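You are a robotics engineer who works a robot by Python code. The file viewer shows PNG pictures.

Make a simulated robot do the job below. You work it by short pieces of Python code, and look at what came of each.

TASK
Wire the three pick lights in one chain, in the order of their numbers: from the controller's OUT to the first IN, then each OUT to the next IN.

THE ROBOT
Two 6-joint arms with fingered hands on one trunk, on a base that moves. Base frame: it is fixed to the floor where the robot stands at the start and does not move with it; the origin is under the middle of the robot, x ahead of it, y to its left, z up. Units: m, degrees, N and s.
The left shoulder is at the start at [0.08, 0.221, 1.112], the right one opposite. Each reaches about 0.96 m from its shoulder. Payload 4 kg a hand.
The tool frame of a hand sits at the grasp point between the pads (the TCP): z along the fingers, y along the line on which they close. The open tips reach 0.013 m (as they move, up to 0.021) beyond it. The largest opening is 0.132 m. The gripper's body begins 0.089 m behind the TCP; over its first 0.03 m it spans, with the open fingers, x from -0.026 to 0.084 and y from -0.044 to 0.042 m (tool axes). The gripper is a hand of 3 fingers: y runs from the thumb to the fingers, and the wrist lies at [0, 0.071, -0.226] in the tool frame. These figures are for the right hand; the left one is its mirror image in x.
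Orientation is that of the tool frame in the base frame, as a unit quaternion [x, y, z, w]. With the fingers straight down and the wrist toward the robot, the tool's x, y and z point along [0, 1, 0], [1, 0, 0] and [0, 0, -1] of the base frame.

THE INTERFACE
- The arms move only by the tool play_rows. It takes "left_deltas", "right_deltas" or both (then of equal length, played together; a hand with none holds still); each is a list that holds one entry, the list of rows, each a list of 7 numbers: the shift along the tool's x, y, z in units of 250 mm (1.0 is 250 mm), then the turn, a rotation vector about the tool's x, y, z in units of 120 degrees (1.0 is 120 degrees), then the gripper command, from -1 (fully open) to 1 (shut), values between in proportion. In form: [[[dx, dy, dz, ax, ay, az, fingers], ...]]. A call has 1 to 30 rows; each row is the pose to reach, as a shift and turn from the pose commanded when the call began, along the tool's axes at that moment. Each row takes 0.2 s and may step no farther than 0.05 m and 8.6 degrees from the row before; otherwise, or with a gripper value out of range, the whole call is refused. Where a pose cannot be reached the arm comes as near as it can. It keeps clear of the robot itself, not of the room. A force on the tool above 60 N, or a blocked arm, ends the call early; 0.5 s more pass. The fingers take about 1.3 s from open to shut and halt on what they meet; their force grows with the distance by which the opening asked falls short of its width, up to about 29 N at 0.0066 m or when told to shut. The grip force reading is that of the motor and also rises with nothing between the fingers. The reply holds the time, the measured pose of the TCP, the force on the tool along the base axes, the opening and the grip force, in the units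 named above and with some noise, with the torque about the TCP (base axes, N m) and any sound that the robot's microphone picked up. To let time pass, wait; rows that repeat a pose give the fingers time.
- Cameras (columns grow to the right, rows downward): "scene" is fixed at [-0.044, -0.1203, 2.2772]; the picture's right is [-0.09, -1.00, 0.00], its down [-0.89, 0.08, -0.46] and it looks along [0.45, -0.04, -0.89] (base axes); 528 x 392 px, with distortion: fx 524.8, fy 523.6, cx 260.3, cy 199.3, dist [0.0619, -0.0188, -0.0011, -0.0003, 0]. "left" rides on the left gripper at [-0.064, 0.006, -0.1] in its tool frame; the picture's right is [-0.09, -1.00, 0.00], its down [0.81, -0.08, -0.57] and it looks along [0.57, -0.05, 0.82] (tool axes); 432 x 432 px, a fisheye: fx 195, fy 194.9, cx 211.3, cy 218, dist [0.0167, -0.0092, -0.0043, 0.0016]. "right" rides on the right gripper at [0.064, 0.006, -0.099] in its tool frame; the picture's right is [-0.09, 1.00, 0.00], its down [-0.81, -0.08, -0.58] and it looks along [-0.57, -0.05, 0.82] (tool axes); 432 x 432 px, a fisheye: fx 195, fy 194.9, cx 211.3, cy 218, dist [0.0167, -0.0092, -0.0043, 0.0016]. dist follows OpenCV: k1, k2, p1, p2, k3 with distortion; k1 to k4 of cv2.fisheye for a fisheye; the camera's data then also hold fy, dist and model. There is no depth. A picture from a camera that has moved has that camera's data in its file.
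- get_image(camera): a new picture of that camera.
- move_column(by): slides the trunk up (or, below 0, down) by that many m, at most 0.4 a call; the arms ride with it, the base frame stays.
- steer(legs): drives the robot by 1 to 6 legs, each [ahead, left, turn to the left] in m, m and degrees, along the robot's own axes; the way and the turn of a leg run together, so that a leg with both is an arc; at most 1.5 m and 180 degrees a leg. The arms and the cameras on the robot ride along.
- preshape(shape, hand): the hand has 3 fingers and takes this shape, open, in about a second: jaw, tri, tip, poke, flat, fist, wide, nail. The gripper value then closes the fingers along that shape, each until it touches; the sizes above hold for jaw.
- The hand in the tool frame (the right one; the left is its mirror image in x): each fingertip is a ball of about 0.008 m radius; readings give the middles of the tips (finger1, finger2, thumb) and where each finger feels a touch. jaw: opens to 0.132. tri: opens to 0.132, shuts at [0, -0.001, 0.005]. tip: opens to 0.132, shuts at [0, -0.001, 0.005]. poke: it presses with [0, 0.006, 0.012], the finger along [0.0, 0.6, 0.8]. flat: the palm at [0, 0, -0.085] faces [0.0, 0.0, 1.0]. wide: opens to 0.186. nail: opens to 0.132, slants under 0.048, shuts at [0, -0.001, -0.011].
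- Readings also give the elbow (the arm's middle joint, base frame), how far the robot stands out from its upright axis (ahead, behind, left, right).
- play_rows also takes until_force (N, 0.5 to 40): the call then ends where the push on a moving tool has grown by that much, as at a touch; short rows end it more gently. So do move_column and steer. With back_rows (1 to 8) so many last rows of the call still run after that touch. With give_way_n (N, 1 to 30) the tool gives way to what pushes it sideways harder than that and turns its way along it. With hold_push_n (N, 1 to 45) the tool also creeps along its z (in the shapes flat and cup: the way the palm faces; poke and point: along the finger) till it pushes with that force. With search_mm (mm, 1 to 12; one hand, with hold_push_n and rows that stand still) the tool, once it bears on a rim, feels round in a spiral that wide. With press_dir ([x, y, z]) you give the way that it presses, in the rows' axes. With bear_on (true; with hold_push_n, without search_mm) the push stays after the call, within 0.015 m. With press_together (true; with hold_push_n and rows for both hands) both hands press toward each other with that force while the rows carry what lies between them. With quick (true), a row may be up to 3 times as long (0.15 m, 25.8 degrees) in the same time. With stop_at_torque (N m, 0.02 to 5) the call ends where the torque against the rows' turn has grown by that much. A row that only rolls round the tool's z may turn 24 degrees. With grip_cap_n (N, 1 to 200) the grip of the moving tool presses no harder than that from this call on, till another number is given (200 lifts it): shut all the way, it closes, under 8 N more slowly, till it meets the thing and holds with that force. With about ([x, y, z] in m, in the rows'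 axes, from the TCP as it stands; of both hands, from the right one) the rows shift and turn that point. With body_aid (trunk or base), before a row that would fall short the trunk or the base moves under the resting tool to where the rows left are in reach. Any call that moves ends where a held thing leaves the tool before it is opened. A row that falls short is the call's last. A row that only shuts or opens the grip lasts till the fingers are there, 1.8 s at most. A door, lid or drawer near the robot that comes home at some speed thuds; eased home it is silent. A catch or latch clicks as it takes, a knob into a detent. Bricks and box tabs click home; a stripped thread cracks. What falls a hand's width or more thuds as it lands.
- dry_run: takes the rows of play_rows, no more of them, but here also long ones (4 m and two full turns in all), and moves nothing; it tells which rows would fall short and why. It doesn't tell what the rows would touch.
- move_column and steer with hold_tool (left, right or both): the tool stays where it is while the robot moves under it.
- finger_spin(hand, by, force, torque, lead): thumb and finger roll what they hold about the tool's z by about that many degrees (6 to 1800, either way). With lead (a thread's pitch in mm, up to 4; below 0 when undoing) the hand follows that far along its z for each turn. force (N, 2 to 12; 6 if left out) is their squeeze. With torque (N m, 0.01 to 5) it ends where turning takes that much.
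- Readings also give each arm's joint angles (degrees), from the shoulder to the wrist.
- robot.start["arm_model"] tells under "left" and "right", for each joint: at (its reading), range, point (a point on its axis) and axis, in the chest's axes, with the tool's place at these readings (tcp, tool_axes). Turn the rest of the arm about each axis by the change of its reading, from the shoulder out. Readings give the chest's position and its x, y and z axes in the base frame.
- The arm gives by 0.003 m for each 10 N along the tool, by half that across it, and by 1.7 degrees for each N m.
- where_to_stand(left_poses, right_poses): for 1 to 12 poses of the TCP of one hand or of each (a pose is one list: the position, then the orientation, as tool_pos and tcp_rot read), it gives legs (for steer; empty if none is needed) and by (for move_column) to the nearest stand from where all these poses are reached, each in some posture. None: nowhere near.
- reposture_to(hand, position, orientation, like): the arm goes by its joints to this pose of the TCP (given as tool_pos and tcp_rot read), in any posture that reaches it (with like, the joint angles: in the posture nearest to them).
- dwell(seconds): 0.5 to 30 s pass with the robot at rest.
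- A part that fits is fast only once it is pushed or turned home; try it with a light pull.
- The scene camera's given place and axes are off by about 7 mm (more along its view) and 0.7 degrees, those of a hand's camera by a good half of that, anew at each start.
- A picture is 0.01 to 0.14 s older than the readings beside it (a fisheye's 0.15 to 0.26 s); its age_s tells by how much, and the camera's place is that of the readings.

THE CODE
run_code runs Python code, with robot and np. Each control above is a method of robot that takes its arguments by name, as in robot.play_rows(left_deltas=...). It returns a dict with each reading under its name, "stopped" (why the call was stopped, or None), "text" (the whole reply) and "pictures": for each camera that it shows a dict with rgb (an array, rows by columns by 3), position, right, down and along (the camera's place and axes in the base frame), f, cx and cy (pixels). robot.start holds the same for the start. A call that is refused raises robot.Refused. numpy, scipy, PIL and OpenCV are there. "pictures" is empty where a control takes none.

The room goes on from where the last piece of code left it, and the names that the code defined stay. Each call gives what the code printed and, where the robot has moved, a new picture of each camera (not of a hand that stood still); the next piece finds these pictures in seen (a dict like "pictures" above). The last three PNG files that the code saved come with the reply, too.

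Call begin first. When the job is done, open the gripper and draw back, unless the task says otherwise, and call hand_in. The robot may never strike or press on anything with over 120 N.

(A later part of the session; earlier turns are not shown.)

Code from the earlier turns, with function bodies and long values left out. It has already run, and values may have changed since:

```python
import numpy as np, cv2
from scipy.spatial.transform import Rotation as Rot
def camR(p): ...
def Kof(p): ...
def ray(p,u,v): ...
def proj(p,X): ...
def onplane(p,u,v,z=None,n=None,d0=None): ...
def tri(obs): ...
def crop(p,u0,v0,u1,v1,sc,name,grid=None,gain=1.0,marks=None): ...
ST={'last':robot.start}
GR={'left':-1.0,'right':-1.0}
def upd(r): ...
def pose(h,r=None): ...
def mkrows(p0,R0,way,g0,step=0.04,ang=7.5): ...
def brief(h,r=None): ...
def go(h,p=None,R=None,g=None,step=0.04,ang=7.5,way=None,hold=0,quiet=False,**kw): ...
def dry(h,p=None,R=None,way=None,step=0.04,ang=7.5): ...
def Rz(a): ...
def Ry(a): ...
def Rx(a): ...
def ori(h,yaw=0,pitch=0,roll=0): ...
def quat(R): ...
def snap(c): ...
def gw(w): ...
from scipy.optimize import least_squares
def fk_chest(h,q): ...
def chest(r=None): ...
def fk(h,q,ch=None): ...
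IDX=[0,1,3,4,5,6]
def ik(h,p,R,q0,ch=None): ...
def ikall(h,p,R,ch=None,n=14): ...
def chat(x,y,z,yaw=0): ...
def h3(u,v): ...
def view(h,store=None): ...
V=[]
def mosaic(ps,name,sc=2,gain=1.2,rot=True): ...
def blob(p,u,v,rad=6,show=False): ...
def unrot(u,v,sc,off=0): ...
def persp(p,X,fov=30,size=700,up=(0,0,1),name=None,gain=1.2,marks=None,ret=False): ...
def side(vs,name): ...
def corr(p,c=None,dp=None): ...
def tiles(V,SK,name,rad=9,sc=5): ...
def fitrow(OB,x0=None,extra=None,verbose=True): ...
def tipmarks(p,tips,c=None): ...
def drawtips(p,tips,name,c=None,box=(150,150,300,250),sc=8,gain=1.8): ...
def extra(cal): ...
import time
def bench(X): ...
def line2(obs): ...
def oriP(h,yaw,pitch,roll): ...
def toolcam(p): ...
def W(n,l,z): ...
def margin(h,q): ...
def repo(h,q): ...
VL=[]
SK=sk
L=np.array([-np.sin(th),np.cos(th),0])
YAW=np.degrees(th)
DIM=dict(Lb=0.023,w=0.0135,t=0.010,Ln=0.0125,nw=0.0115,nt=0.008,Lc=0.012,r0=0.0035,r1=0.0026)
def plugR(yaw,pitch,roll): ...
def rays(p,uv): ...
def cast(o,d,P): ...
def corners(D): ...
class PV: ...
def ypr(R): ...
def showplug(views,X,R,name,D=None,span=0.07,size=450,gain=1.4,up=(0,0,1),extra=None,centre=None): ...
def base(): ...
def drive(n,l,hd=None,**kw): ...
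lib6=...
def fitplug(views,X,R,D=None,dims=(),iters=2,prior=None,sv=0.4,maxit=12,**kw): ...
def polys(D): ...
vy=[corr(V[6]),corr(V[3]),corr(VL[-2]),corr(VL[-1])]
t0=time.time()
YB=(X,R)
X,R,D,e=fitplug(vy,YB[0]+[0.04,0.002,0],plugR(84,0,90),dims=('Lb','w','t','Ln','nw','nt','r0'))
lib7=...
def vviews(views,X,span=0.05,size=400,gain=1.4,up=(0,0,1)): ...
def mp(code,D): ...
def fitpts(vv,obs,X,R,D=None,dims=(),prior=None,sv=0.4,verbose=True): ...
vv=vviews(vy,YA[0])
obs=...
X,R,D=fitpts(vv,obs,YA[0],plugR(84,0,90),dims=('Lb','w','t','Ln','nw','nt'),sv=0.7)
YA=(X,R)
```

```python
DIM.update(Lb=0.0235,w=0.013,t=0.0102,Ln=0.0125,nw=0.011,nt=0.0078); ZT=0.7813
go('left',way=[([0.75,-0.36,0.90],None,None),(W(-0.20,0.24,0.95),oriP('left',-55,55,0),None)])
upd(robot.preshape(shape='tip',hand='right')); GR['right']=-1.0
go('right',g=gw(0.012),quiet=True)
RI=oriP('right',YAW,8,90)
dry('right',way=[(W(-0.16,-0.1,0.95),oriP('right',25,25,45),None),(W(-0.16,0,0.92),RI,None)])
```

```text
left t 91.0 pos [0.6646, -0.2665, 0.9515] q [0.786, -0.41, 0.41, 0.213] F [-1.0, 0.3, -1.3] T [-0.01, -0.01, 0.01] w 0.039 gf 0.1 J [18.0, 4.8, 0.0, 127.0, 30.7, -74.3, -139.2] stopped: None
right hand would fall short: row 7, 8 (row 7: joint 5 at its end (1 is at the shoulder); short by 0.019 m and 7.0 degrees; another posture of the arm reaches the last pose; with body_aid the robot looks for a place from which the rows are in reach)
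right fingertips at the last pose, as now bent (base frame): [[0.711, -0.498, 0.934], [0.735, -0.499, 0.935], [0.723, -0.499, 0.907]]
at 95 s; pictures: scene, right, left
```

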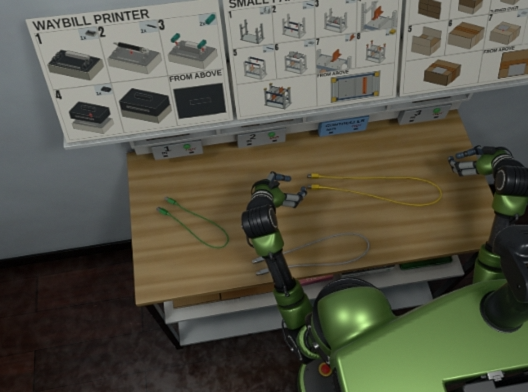

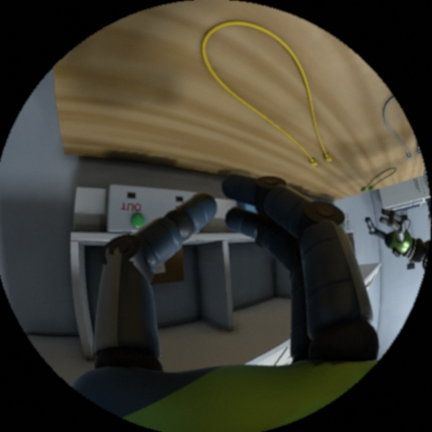

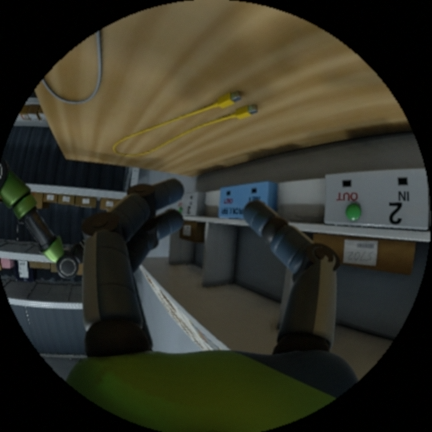

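```python
lib8=r'''
def envdist(X):
    n,l,z=bench(X)
    def bx(lo,hi):
        d=np.maximum(np.array(lo)-[n,l,z],np.array([n,l,z])-hi); return np.linalg.norm(np.maximum(d,0))+min(d.max(),0)
    return min((bx([-0.42,-0.39,0.75],[0.15,0.73,ZT]),'table'),(bx([-0.113,-0.5,1.138],[0.15,0.85,1.8]),'ledge'),(bx([0,-0.36,0.873],[0.15,0.70,1.14]),'face'),(bx([0.1,-2,0],[0.2,2,2]),'wall'))
def check(h,way,q0=None,ch=None,start=None,every=False):
    p0,R0=start or pose(h); q=np.array(ST['last'][h+'_joint angles'] if q0 is None else q0,float)
    rows=mkrows(p0,R0,way,0); worst={}
    sg=1 if h=='right' else -1
    for i,r in enumerate(rows):
        p=p0+R0@np.array(r[:3])*.25; R=R0@Rot.from_rotvec(np.radians(np.array(r[3:6])*120)).as_matrix()
        qn,e=ik(h,p,R,q,ch); jump=np.abs(qn-q).max(); q=qn; pts=fk(h,q,ch)[2]
        cam=min((envdist(p+R@[sg*x,y,z]) for x in(0.084,) for y in(-.02,.03) for z in(-.089,-.125)))
        it={'margin':(margin(h,q),''),'ikerr':(-e,''),'jump':(-jump,''),'wrist':envdist(p+R@[0,.069,-.226]),'elbow':envdist(pts[3]),'fore':envdist((pts[4]+pts[5])/2),'tcp':envdist(p),'cam':cam}
        for k,v in it.items():
            if k not in worst or v[0]<worst[k][0]: worst[k]=(v[0],v[1],i)
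        if every: print(i,np.round(q[IDX]))
    print('rows',len(rows),'end q',np.round(q[IDX]),' '.join('%s %.3f %s@%d;'%(k,*v) for k,v in worst.items()))
    return q
'''
open('/workdir/lib8.py','w').write(lib8); exec(lib8)
check('right',[(W(-0.12,-0.1,0.92),oriP('right',15,30,45),None),(W(-0.10,0,0.90),RI,None)])
check('right',[(W(-0.10,0,0.90),RI,None)])
```

```text
rows 14 end q [  4.  27.  75.  50. -94. -78.] margin 7.118 @6; ikerr -0.000 @0; jump -6.879 @7; wrist 0.098 ledge@8; elbow 0.160 table@7; fore 0.165 table@13; tcp 0.100 face@13; cam 0.099 table@13;
rows 12 end q [  4.  27.  75.  50. -94. -78.] margin 13.557 @6; ikerr -0.000 @0; jump -6.824 @11; wrist 0.115 ledge@7; elbow 0.160 table@8; fore 0.165 table@11; tcp 0.100 face@11; cam 0.099 table@11;
at 95 s; pictures: none, as the robot has not moved
```

```python
go('right',W(-0.10,0,0.90),RI); go('right',W(-0.10,0,0.90),RI); view('right',V); view('left',VL)
Sx=snap('scene')
crop(Sx,330,110,480,220,8,'a.png',10,1.4)
persp(corr(VL[-1]),W(-0.11,-0.1,0.92),50,800,name='b.png',gain=1.8);
```

```text
right t 97.6 pos [0.7833, -0.4994, 0.8992] q [0.021, 0.707, 0.707, 0.018] F [0.8, 1.2, 0.5] T [0.01, -0.02, 0.05] w 0.013 gf 0.1 J [4.6, 26.9, 0.0, 75.8, 50.1, -94.9, -77.4] stopped: None
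right t 98.2 pos [0.7811, -0.4988, 0.8996] q [0.017, 0.707, 0.707, 0.019] F [0.7, -0.1, 1.0] T [0.05, 0.0, -0.03] w 0.013 gf 0.1 J [4.5, 26.7, 0.0, 76.3, 50.1, -95.1, -77.7] stopped: None
at 99 s; pictures: scene, right, a.png, b.png
```

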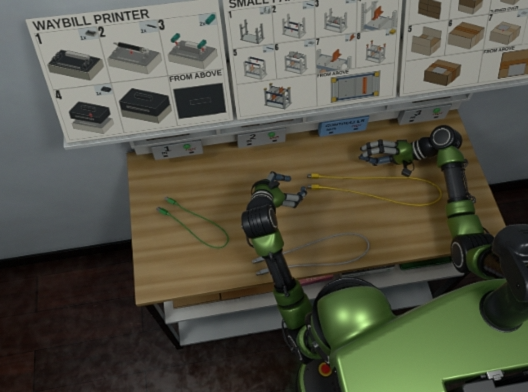

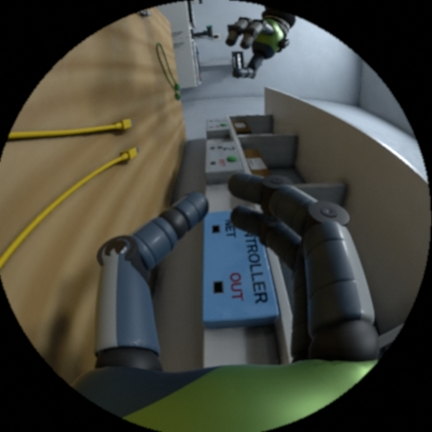

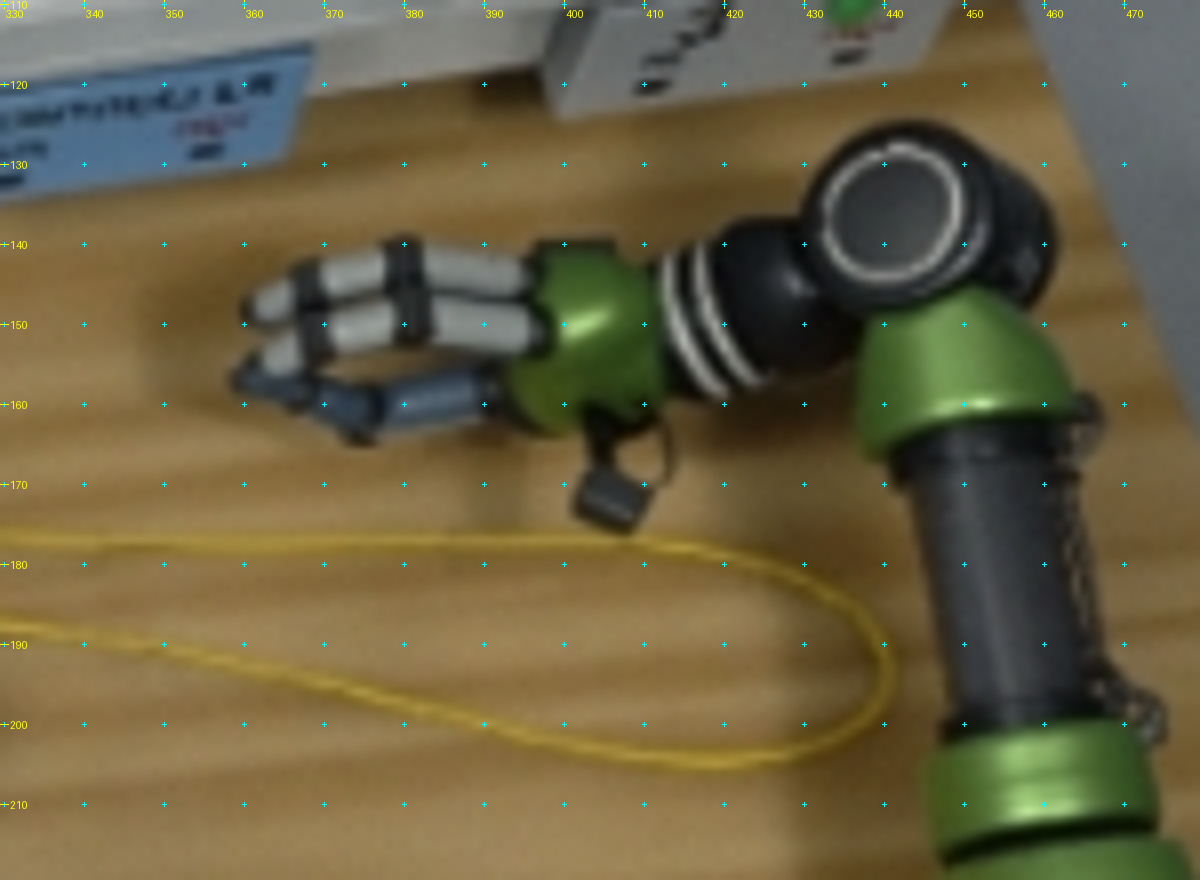

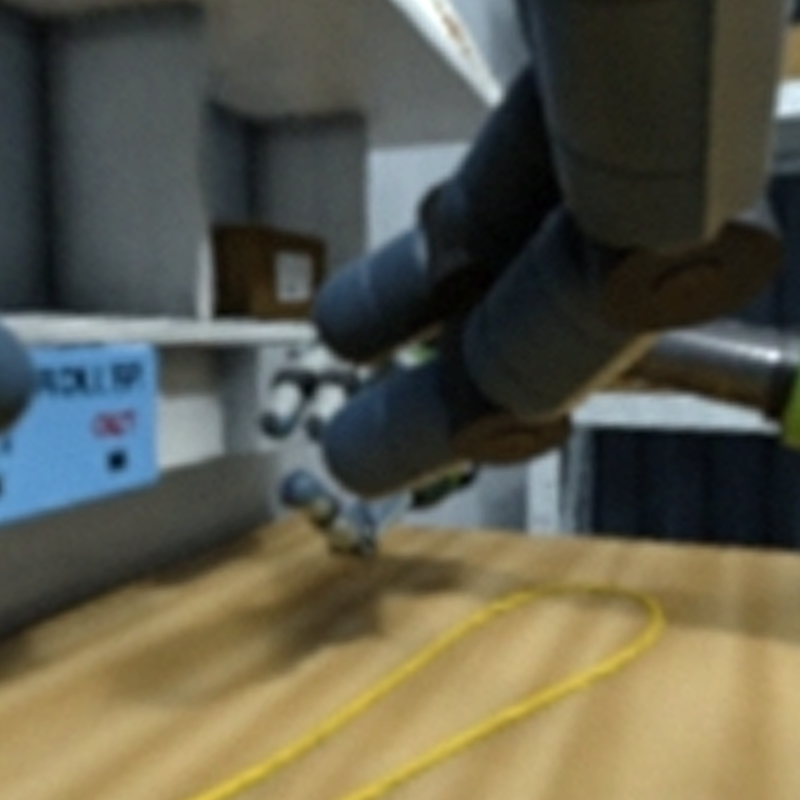

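```python
Bt=SK['1out']+0.007*L+[0,0,0.04]
vs=[corr(VL[2]),corr(VL[1]),corr(VL[4])]
vb=vviews(vs,Bt,0.08)+vviews([corr(V[-1])],Bt-0.26*L,0.08)
vb2=vviews([corr(V[5]),corr(V[2]),corr(V[4])],Bt-0.78*L,0.08)+vviews([corr(VL[-1])],Bt-0.26*L,0.08)
crop(np.vstack([np.hstack([v['rgb'] for v in vb]),np.hstack([v['rgb'] for v in vb2])]),0,0,1600,800,1,'a.png',100)
```

```text
at 99 s; pictures: a.png
```

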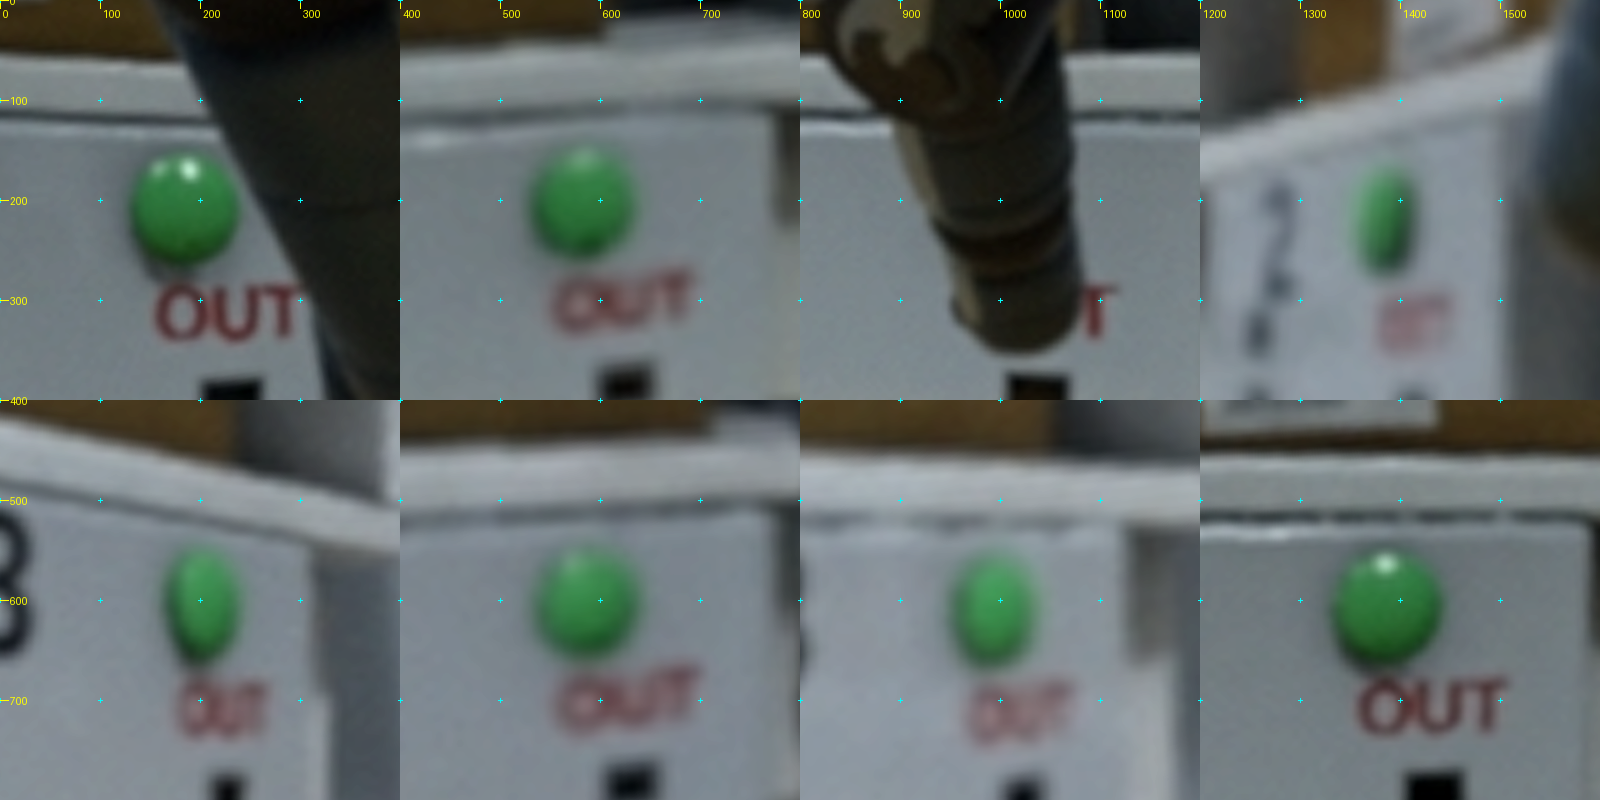

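```python
lib9=r'''
def settle(h,p,R,n=3,tol=0.0006,quiet=True):
    for i in range(n):
        p1,R1=pose(h)
        if np.linalg.norm(p1-p)<tol and np.degrees(np.linalg.norm(Rot.from_matrix(R.T@R1).as_rotvec()))<0.35: break
        go(h,p,R,quiet=True)
    brief(h); print('   err mm',np.round((pose(h)[0]-p)*1000,1))
def grasp_pose(X,yaw,pit,s=-0.0085,roll=0,clear=0.0003):
    R=oriP('right',yaw,pit,roll); a=Rz(yaw)@[1,0,0]
    mid=np.array(X,float)+s*a; p=mid-R@[0,0,0.0045]
    low=min((R@t)[2] for t in np.array([[.012,.014,.0055],[-.012,.014,.0055],[0,-.014,.004]]))
    p[2]=ZT+0.008+clear-low
    return p,R
def touches(h):
    r=ST['last']; print({k:v for k,v in r.items() if k.startswith(h) and ('tip' in k or 'touch' in k or 'feel' in k or 'width' in k or 'finger' in k)}, {k:v for k,v in r.items() if 'sound' in k or 'heard' in k})
'''
open('/workdir/lib9.py','w').write(lib9); exec(lib9)
pg,Rg=grasp_pose(YA[0],83.6,10); print(pg)
check('right',[(W(-0.13,0.08,0.90),oriP('right',45,15,45),None),(pg+[0,0,0.06],Rg,None),(pg,Rg,None)])
print(bench(pose('left')[0]))
```

```text
[ 0.7809 -0.3664  0.7971]
rows 19 end q [ -29.   36.   69.  -21.  -69. -134.] margin 7.324 @7; ikerr -0.000 @10; jump -5.611 @7; wrist 0.031 ledge@9; elbow 0.165 table@0; fore 0.128 ledge@8; tcp 0.016 table@18; cam 0.089 table@18;
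[-0.1973  0.2417  0.9516]
at 99 s; pictures: none, as the robot has not moved
```

```python
way=[(W(-0.13,0.06,0.86),oriP('right',40,15,55),None),(pg+[-0.02,0,0.04],Rg,None),(pg+[0,0,0.03],Rg,None)]
check('right',way)
```

```text
rows 17 end q [ -29.   37.   72.  -20.  -73. -135.] margin 11.901 @5; ikerr -0.000 @7; jump -5.699 @5; wrist 0.068 ledge@10; elbow 0.165 table@0; fore 0.154 ledge@8; tcp 0.046 table@16; cam 0.090 face@16;
at 99 s; pictures: none, as the robot has not moved
```

```python
way=[(W(-0.13,0.06,0.855),oriP('right',40,15,55),None),(pg+[-0.02,0,0.03],Rg,gw(0.027)),(pg+[0,0,0.022],Rg,None)]
check('right',way)
go('right',way=way); settle('right',pg+[0,0,0.022],Rg)
a=view('right',V); touches('right')
showplug([corr(a)],*YA,'a.png',span=0.09,size=700,extra=[np.array([pg+Rg@[.012,.0215,.005],pg+Rg@[-.012,.0215,.005],pg+Rg@[0,-.0215,.004]])])
```

```text
rows 17 end q [ -29.   36.   72.  -20.  -72. -135.] margin 12.583 @5; ikerr -0.000 @7; jump -5.697 @5; wrist 0.075 ledge@10; elbow 0.165 table@0; fore 0.158 ledge@8; tcp 0.038 table@16; cam 0.090 face@16;
right t 103.2 pos [0.7805, -0.3639, 0.8199] q [-0.665, 0.742, 0.058, 0.062] F [0.3, -0.8, 0.1] T [-0.02, 0.02, 0.04] w 0.0283 gf 0.0 J [-29.5, 36.4, 0.0, 72.3, -20.1, -72.8, -135.1] stopped: None
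right t 104.8 pos [0.7812, -0.3651, 0.8183] q [-0.665, 0.742, 0.055, 0.064] F [0.2, -0.1, 0.4] T [-0.01, 0.01, -0.02] w 0.0283 gf 0.0 J [-29.5, 36.0, 0.0, 72.5, -20.4, -72.4, -135.0] stopped: None
   err mm [ 0.3  1.3 -0.8]
{'right_gripper_width': 0.0283, 'right_finger_force': 0.1, 'right_fingertips': [[0.0122, 0.0221, 0.0055], [-0.0114, 0.023, 0.0053], [0.0004, -0.0232, 0.0043]]} {}
at 105 s; pictures: scene, right, a.png
```

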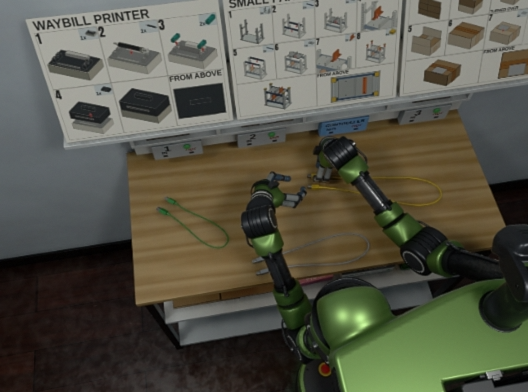

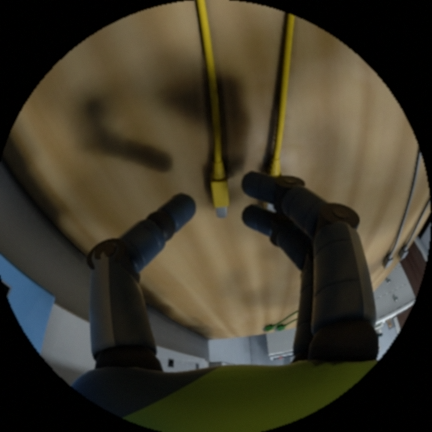

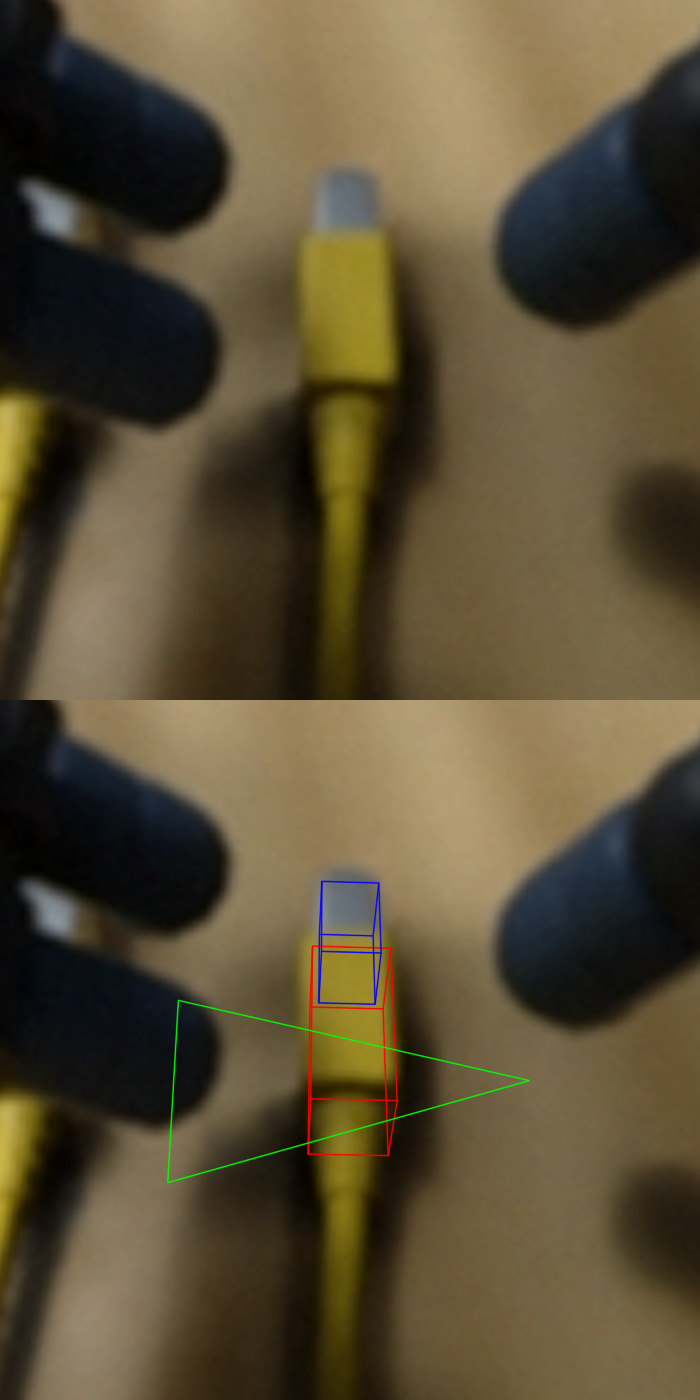

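```python
pg2=pg+0.001*np.array([0.1,1,0])
r=go('right',pg2+[0,0,0.004],Rg,step=0.01)
r=go('right',pg2+[0,0,-0.005],Rg,step=0.001,until_force=2.5); touches('right'); print(r['text'][-300:])
a=view('right',V); brief('right')
showplug([corr(a)],*YA,'a.png',span=0.07,size=600)
```

```text
right t 106.3 pos [0.7802, -0.3656, 0.8023] q [-0.664, 0.743, 0.061, 0.062] F [0.9, 0.7, 0.0] T [-0.01, 0.01, 0.03] w 0.0283 gf 0.1 J [-29.3, 35.7, 0.0, 70.4, -20.0, -70.3, -134.2] stopped: None
right t 108.7 pos [0.7817, -0.3659, 0.7968] q [-0.665, 0.742, 0.057, 0.064] F [-0.3, -0.6, 2.3] T [-0.02, 0.1, 0.01] w 0.0277 gf 0.1 J [-29.3, 35.4, 0.0, 69.9, -20.5, -69.4, -133.9] stopped: stopped in row 10 (right hand): the force on the tool changed by as much as was asked; the commanded pose now lies on the row's line, as far along as the tool got
{'right_gripper_width': 0.0277, 'right_finger_force': 0.1, 'right_fingertips': [[0.0122, 0.0221, 0.0055], [-0.0114, 0.023, 0.0053], [0.0004, -0.0232, 0.0043]], 'right_touch': [[0.0157, 0.0211, 0.0147], None, None]} {}
317]
chest position: [0.1244, -0.5216, 1.2507]
chest axes: [[0.9948, 0.1014, -0.0025], [-0.1014, 0.9948, -0.0009], [0.0024, 0.0012, 1.0]]
stopped in row 10 (right hand): the force on the tool changed by as much as was asked; the commanded pose now lies on the row's line, as far along as the tool got
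right t 109.2 pos [0.7812, -0.3659, 0.7967] q [-0.665, 0.742, 0.057, 0.064] F [-0.4, 0.2, 2.5] T [-0.05, 0.1, -0.02] w 0.0275 gf 0.0 J [-29.3, 35.4, 0.0, 69.9, -20.5, -69.4, -133.8] stopped: None
at 109 s; pictures: scene, right, a.png
```

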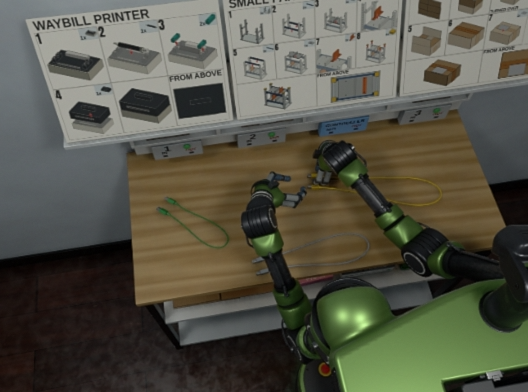

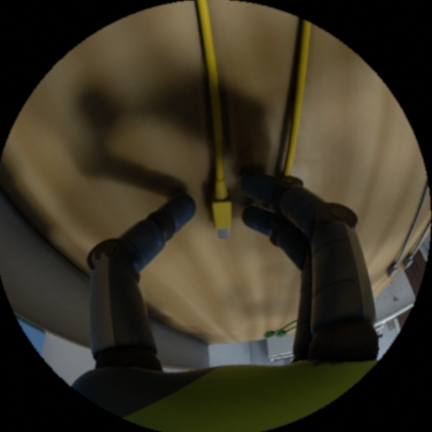

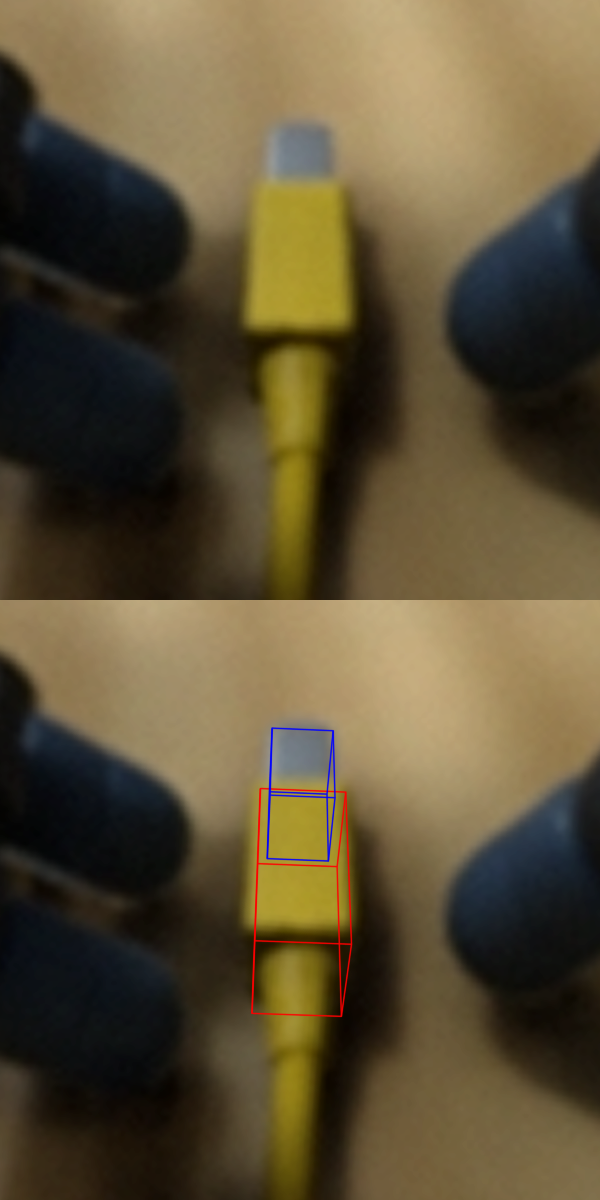

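```python
def rel(h,d=(0,0,0),rv=(0,0,0),g=None,n=1,hold=0,quiet=False,**kw):
    """shift d and turn rv (degrees), both in base axes, from the commanded pose"""
    p0,R0=pose(h); g=GR[h] if g is None else g
    rows=[[float(x) for x in list(R0.T@np.array(d,float)*i/n/.25)+list(R0.T@np.array(rv,float)*i/n/120)+[g]] for i in range(1,n+1)]
    rows+=[rows[-1]]*hold
    r=upd(robot.play_rows(**{h+'_deltas':[rows]},**kw)); GR[h]=g
    if not quiet: brief(h)
    return r
rel('right',[0,0,0.0005],hold=2)
rel('right',g=1.0,hold=3,grip_cap_n=8); touches('right')
a=view('right',V); touches('right')
showplug([corr(a)],*YA,'a.png',span=0.07,size=600,gain=2)
```

```text
right t 109.9 pos [0.7813, -0.3659, 0.7964] q [-0.664, 0.743, 0.057, 0.064] F [0.6, 0.5, 2.0] T [0.0, 0.02, -0.01] w 0.0279 gf 0.1 J [-29.3, 35.3, 0.0, 69.9, -20.5, -69.3, -133.8] stopped: None
right t 111.5 pos [0.7812, -0.366, 0.7963] q [-0.665, 0.742, 0.057, 0.065] F [0.3, 0.4, 1.8] T [-0.03, 0.03, -0.02] w 0.0065 gf 7.6 J [-29.3, 35.3, 0.0, 70.0, -20.5, -69.3, -133.8] stopped: None
{'right_gripper_width': 0.0065, 'right_finger_force': 7.6, 'right_fingertips': [[0.0123, 0.0104, 0.0045], [-0.0121, 0.0122, 0.0061], [0.0004, -0.0112, 0.0046]], 'right_touch': [[0.0123, 0.0056, 0.0087], [-0.011, 0.0054, 0.0051], [-0.0006, -0.0053, 0.004]]} {}
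{'right_gripper_width': 0.0066, 'right_finger_force': 7.6, 'right_fingertips': [[0.0123, 0.0104, 0.0045], [-0.0121, 0.0122, 0.0061], [0.0004, -0.0112, 0.0046]], 'right_touch': [[0.0128, 0.0063, 0.0078], [-0.0105, 0.006, 0.0054], [-0.0007, -0.0056, 0.0033]]} {}
at 112 s; pictures: scene, right, a.png
```

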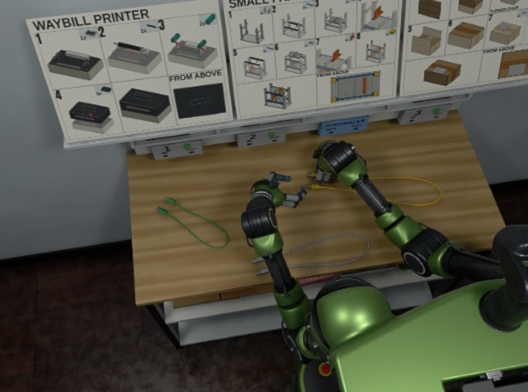

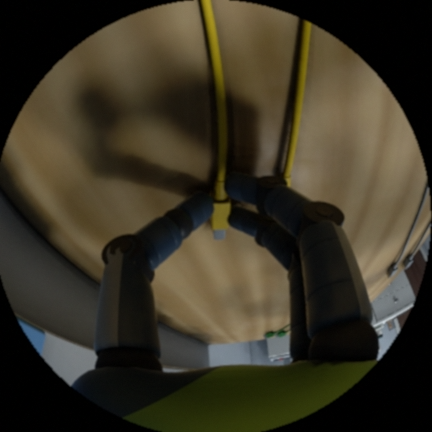

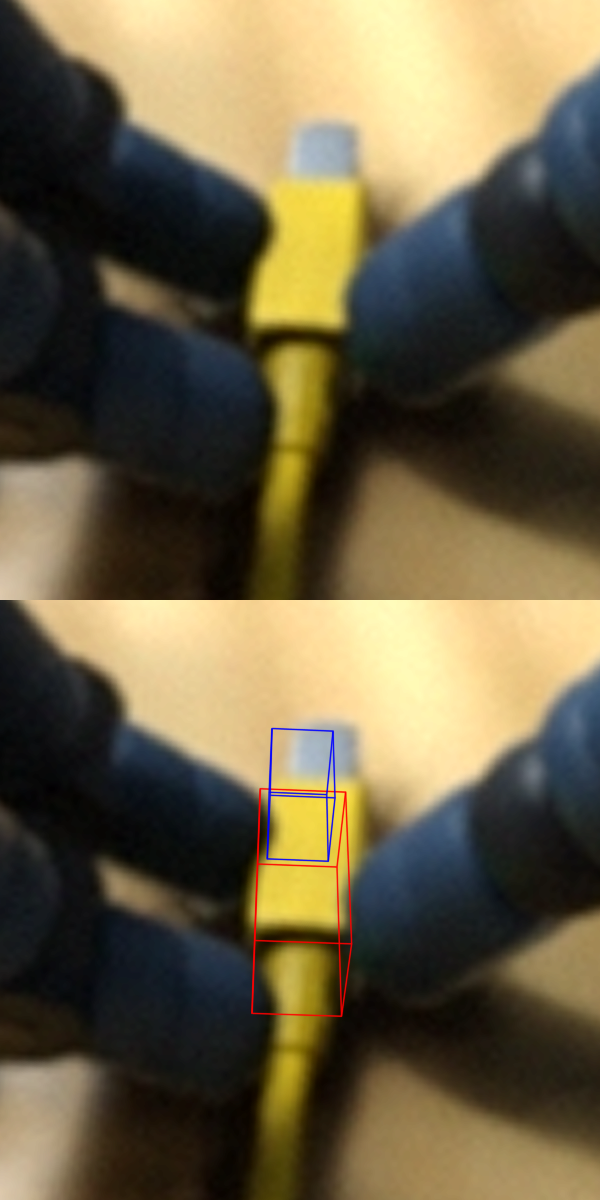

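```python
rel('right',[0,0,0.024],n=4); a1=view('right'); touches('right')
rel('right',hold=4,grip_cap_n=18); a2=view('right'); touches('right')
Xt=np.array([-0.009,0,0.008])
side(vviews([toolcam(a),toolcam(a1),toolcam(a2)],Xt,0.06,500,2.0,up=(0,0,-1)),'a.png')
```

```text
right t 113.5 pos [0.7804, -0.3657, 0.8203] q [-0.664, 0.743, 0.057, 0.066] F [-0.6, 0.4, 0.5] T [0.0, -0.05, -0.01] w 0.0065 gf 7.6 J [-29.3, 36.0, 0.0, 72.8, -20.1, -72.6, -135.1] stopped: None
{'right_gripper_width': 0.0065, 'right_finger_force': 8.1, 'right_fingertips': [[0.0123, 0.0104, 0.0045], [-0.0121, 0.0122, 0.0061], [0.0004, -0.0112, 0.0046]], 'right_touch': [[0.0118, 0.0056, 0.0069], [-0.0112, 0.0067, 0.0053], [-0.0007, -0.0059, 0.0038]]} {}
right t 115.1 pos [0.7801, -0.3656, 0.8206] q [-0.665, 0.742, 0.057, 0.066] F [-0.3, 0.3, -0.1] T [0.02, 0.02, 0.01] w 0.0071 gf 18.2 J [-29.4, 36.0, 0.0, 72.9, -20.1, -72.7, -135.1] stopped: None
{'right_gripper_width': 0.0071, 'right_finger_force': 17.5, 'right_fingertips': [[0.0123, 0.0104, 0.0045], [-0.0126, 0.0123, 0.0052], [0.0006, -0.0102, 0.0035]], 'right_touch': [[0.0121, 0.0053, 0.0076], [-0.0105, 0.0056, 0.0056], [-0.0011, -0.0042, 0.0048]]} {}
at 116 s; pictures: scene, right, a.png
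```

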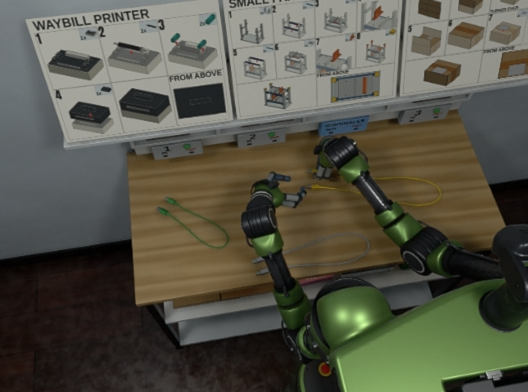

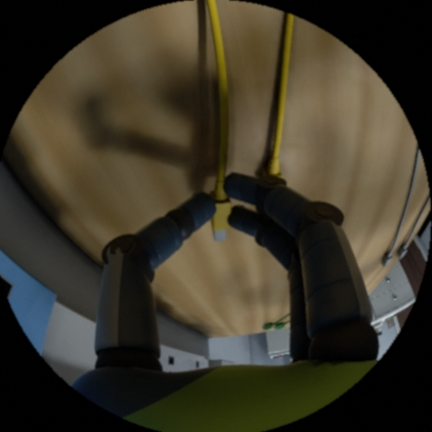

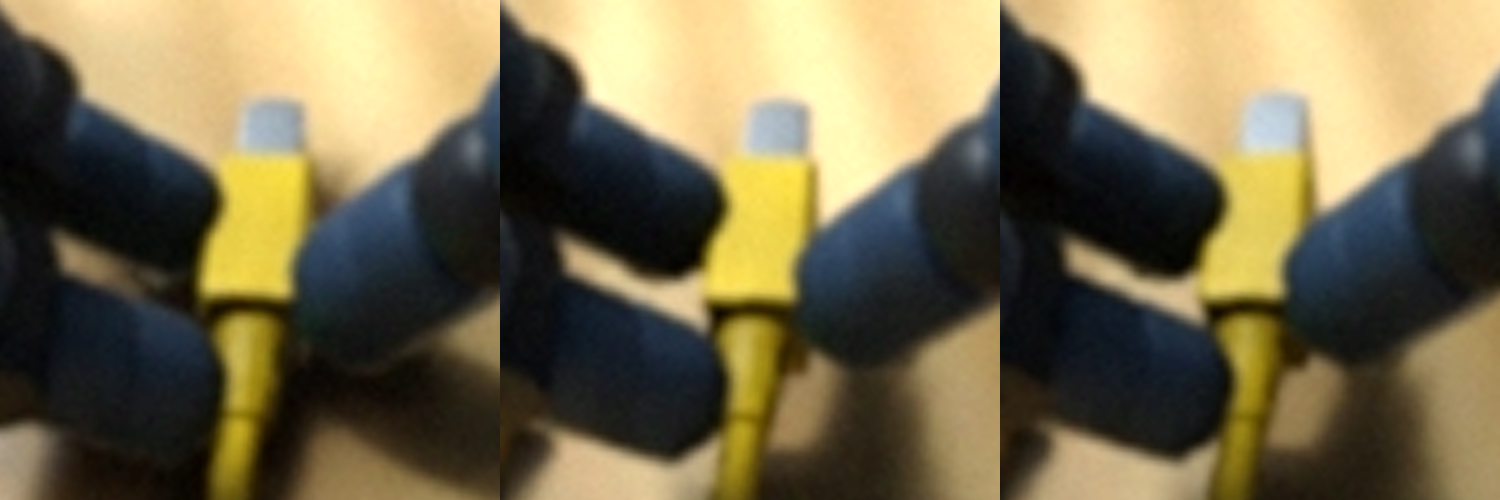

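```python
go('left',g=gw(0.10),quiet=True)
pl=np.array([0.735,-0.285,0.86]); Rl=oriP('left',-70,50,0)
check('left',[(pl,Rl,None)])
go('left',pl,Rl); b1=view('left'); a3=view('right'); touches('right')
def intool(p,ref):
    """picture p in the tool frame of ref=(t,R)"""
    q=dict(corr(p)); t,R=ref; q['position']=R.T@(q['position']-t)
    for k in('right','down','along'): q[k]=R.T@q[k]
    return q
ref=pose('right')
side(vviews([toolcam(a2),toolcam(a3),intool(b1,ref)],Xt,0.06,500,2.0,up=(0,0,-1)),'a.png')
```

```text
rows 3 end q [  13.   14.  100.   39.  -67. -159.] margin 13.025 @2; ikerr -0.000 @2; jump -9.476 @2; wrist 0.184 ledge@2; elbow 0.180 table@2; fore 0.175 table@2; tcp 0.079 table@2; cam 0.072 table@2;
left t 118.4 pos [0.7379, -0.2874, 0.8627] q [0.742, -0.519, 0.346, 0.244] F [1.1, 0.1, -0.7] T [-0.01, -0.01, -0.01] w 0.1008 gf 0.0 J [13.0, 14.3, 0.0, 101.0, 38.4, -67.4, -158.4] stopped: None
{'right_gripper_width': 0.0071, 'right_finger_force': 18.2, 'right_fingertips': [[0.0123, 0.0104, 0.0045], [-0.0126, 0.0123, 0.0052], [0.0006, -0.0102, 0.0035]], 'right_touch': [[0.0115, 0.0059, 0.0068], [-0.0111, 0.0062, 0.0049], [0.0003, -0.0039, 0.0039]]} {}
at 119 s; pictures: scene, left, a.png
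```

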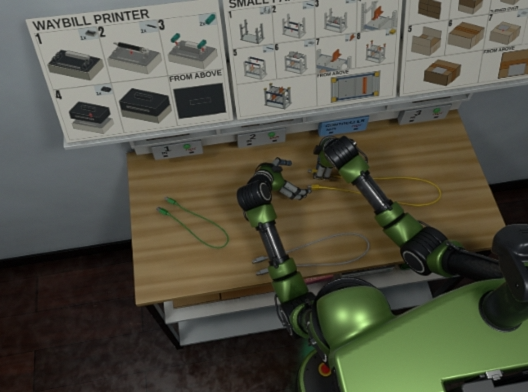

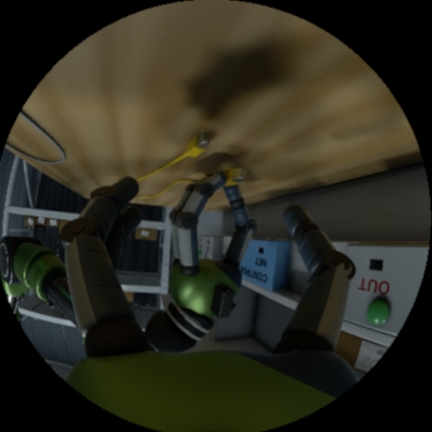

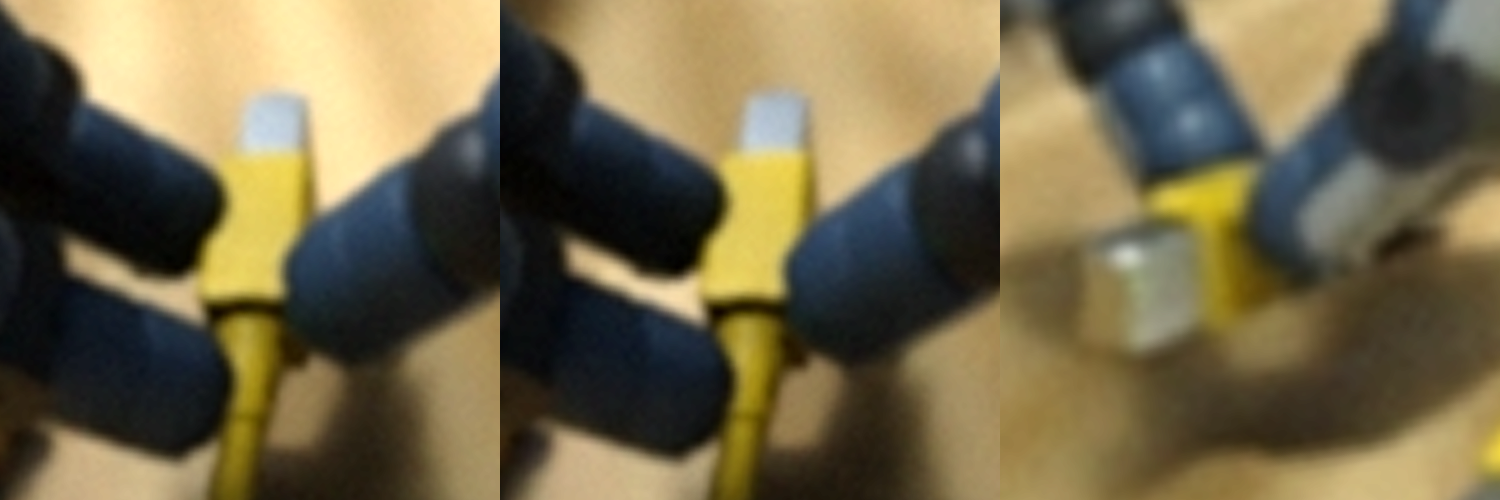

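```python
RI=oriP('right',YAW,10,90)
way=[(pg+[-0.02,-0.01,0.035],Rg,None),(W(-0.12,0.06,0.855),oriP('right',40,15,55),None),(W(-0.08,0,0.895),RI,None)]
check('right',way)
go('right',way=way,step=0.025,ang=5); a4=view('right'); b2=view('left'); touches('right')
ref=pose('right')
side(vviews([toolcam(a3),toolcam(a4),intool(b2,ref)],Xt,0.06,500,2.0,up=(0,0,-1)),'a.png')
```

```text
rows 18 end q [  5.  29.  71.  50. -92. -78.] margin 13.556 @10; ikerr -0.000 @1; jump -6.700 @0; wrist 0.072 ledge@5; elbow 0.166 table@17; fore 0.152 ledge@8; tcp 0.051 table@0; cam 0.090 table@14;
right t 125.0 pos [0.8024, -0.4987, 0.8947] q [0.029, 0.705, 0.708, 0.031] F [-1.2, -0.2, 0.0] T [0.0, -0.01, 0.01] w 0.0073 gf 18.4 J [4.5, 28.9, 0.0, 71.7, 49.8, -91.9, -78.2] stopped: None
{'right_gripper_width': 0.0073, 'right_finger_force': 17.8, 'right_fingertips': [[0.0123, 0.0104, 0.0045], [-0.0131, 0.0122, 0.0058], [0.0006, -0.0102, 0.0035]], 'right_touch': [[0.0117, 0.0056, 0.0066], [-0.0109, 0.0072, 0.0048], [0.0006, -0.0039, 0.0036]]} {}
at 126 s; pictures: scene, right, a.png
```

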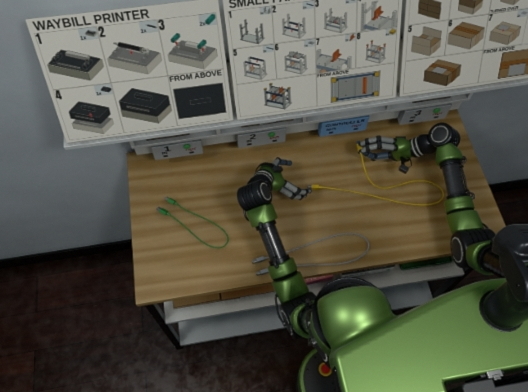

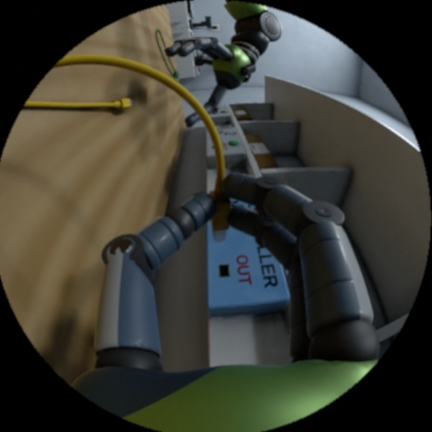

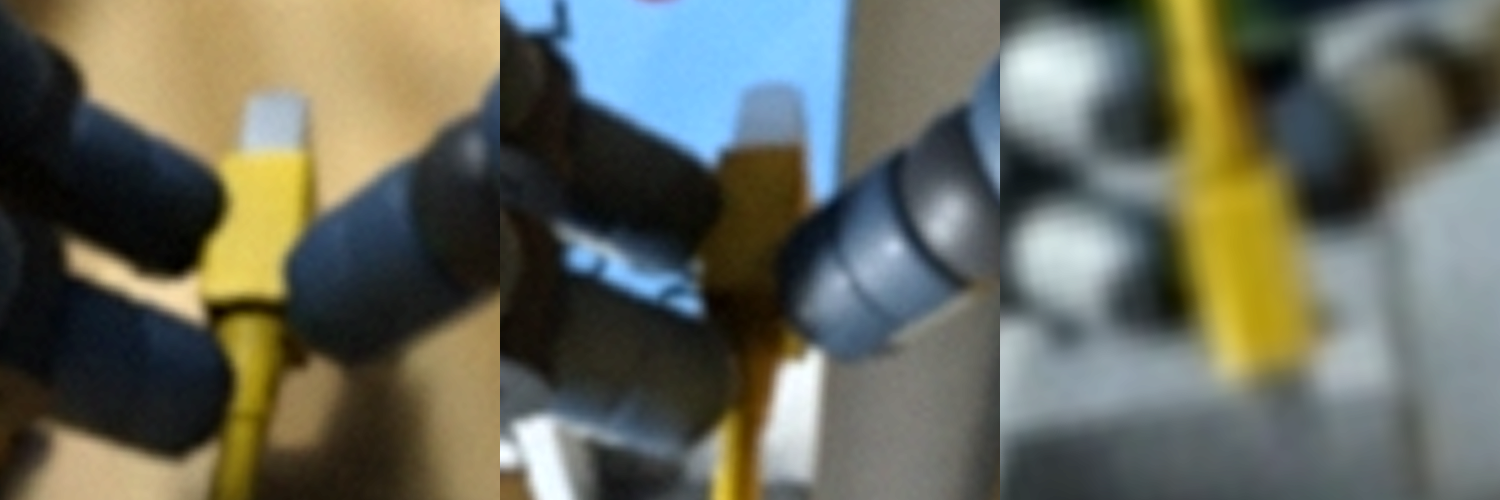

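```python
def campose(h,cam,yaw,pit,roll=0):
    R=oriP(h,yaw,pit,roll); return np.array(cam)-R@np.array([-0.064 if h=='left' else 0.064,0.006,-0.1]),R
go('right',W(-0.11,0,0.895),RI)
pc=W(-0.10,0.008,0.895)
hd=Rz(-60)@[1,0,0]
p1,R1=campose('left',pc-0.135*hd+[0,0,0.05],-60,50)
p2,R2=campose('left',pc-0.075*hd+[0,0,0.115],-60,48)
print(bench(p1),bench(p2))
check('left',[(W(-0.13,0.16,0.93),R1,None),(p1+[0,0,0.04],R1,None),(p2,R2,None)])
```

```text
right t 127.0 pos [0.7738, -0.4985, 0.8954] q [0.031, 0.705, 0.708, 0.032] F [0.6, -0.8, -0.2] T [-0.01, 0.02, -0.01] w 0.0073 gf 17.4 J [4.4, 23.8, 0.0, 79.8, 49.9, -93.7, -75.6] stopped: None
[-0.1019  0.0262  0.9297] [-0.0767 -0.0276  0.9906]
rows 9 end q [ -19.   30.  102.   -2.  -72. -118.] margin 21.152 @0; ikerr -0.000 @1; jump -7.552 @0; wrist 0.097 ledge@8; elbow 0.165 table@6; fore 0.192 table@0; tcp 0.077 face@8; cam 0.097 table@0;
at 127 s; pictures: scene, right
```

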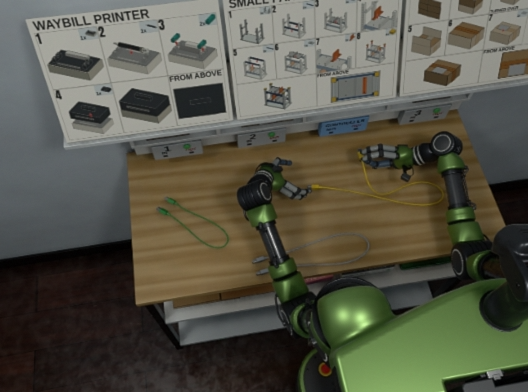

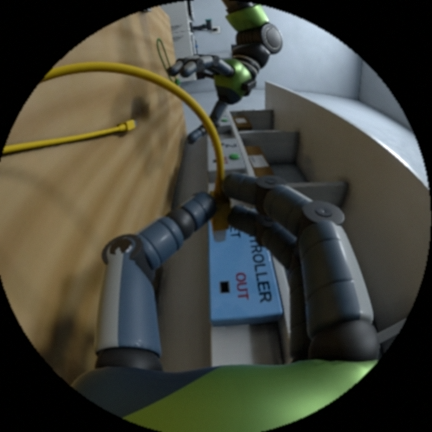

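```python
go('left',way=[(W(-0.13,0.16,0.93),R1,gw(0.03)),(p1+0.03*L+[0,0,0.03],R1,None)]); b3=view('left')
go('left',way=[(p1+0.02*L+[0,0,0.06],R1,None),(p2+[0,0,0.003],R2,None)]); b4=view('left'); a5=view('right'); ref=pose('right'); brief('right')
Rpt=Rg.T@plugR(83.4-5,0,90); Xpt=Rg.T@(YA[0]+[0,0.0007,0.0005]-np.array([0.7812,-0.366,0.7963]))
print(Xpt,Rpt)
def toW(ref,X,R): return ref[0]+ref[1]@X,ref[1]@R
def toT(ref,X,R): return ref[1].T@(X-ref[0]),ref[1].T@R
def reW(p,ref):
    """a picture of the right hand's own camera, re-expressed for tool pose ref"""
    q=toolcam(p); q['position']=ref[0]+ref[1]@q['position']
    for k in('right','down','along'): q[k]=ref[1]@q[k]
    return q
Xw,Rw=toW(ref,Xpt,Rpt); print(Xw,ypr(Rw))
vs=[reW(a5,ref),corr(b3),corr(b4)]
showplug(vs,Xw,Rw,'a.png',span=0.06,size=520,gain=1.8)
```

```text
left t 129.6 pos [0.7741, -0.4406, 0.9561] q [0.784, -0.455, 0.365, 0.211] F [0.4, -0.2, 0.5] T [0.0, 0.04, 0.03] w 0.0301 gf 0.0 J [-9.6, 19.4, 0.0, 110.9, 8.0, -70.1, -125.5] stopped: None
left t 131.4 pos [0.8052, -0.5252, 0.9965] q [0.79, -0.457, 0.354, 0.203] F [-0.4, -0.5, -0.5] T [-0.01, -0.01, 0.01] w 0.0301 gf 0.1 J [-19.7, 29.4, 0.0, 104.0, -2.1, -74.0, -118.4] stopped: None
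right t 132.4 pos [0.7739, -0.4989, 0.8957] q [0.03, 0.705, 0.708, 0.031] F [-0.3, -0.1, 0.5] T [-0.01, 0.02, -0.01] w 0.0073 gf 18.2 J [4.4, 23.8, 0.0, 79.8, 50.0, -93.7, -75.7] stopped: None
[-0.0081  0.0003  0.0095] [[-0.9808 -0.1736  0.0893]
 [-0.0906  0.     -0.9959]
 [ 0.1729 -0.9848 -0.0157]]
[ 0.7827 -0.4902  0.896 ] [ 5.1 -5.1  0.2]
at 132 s; pictures: scene, left, a.png
```

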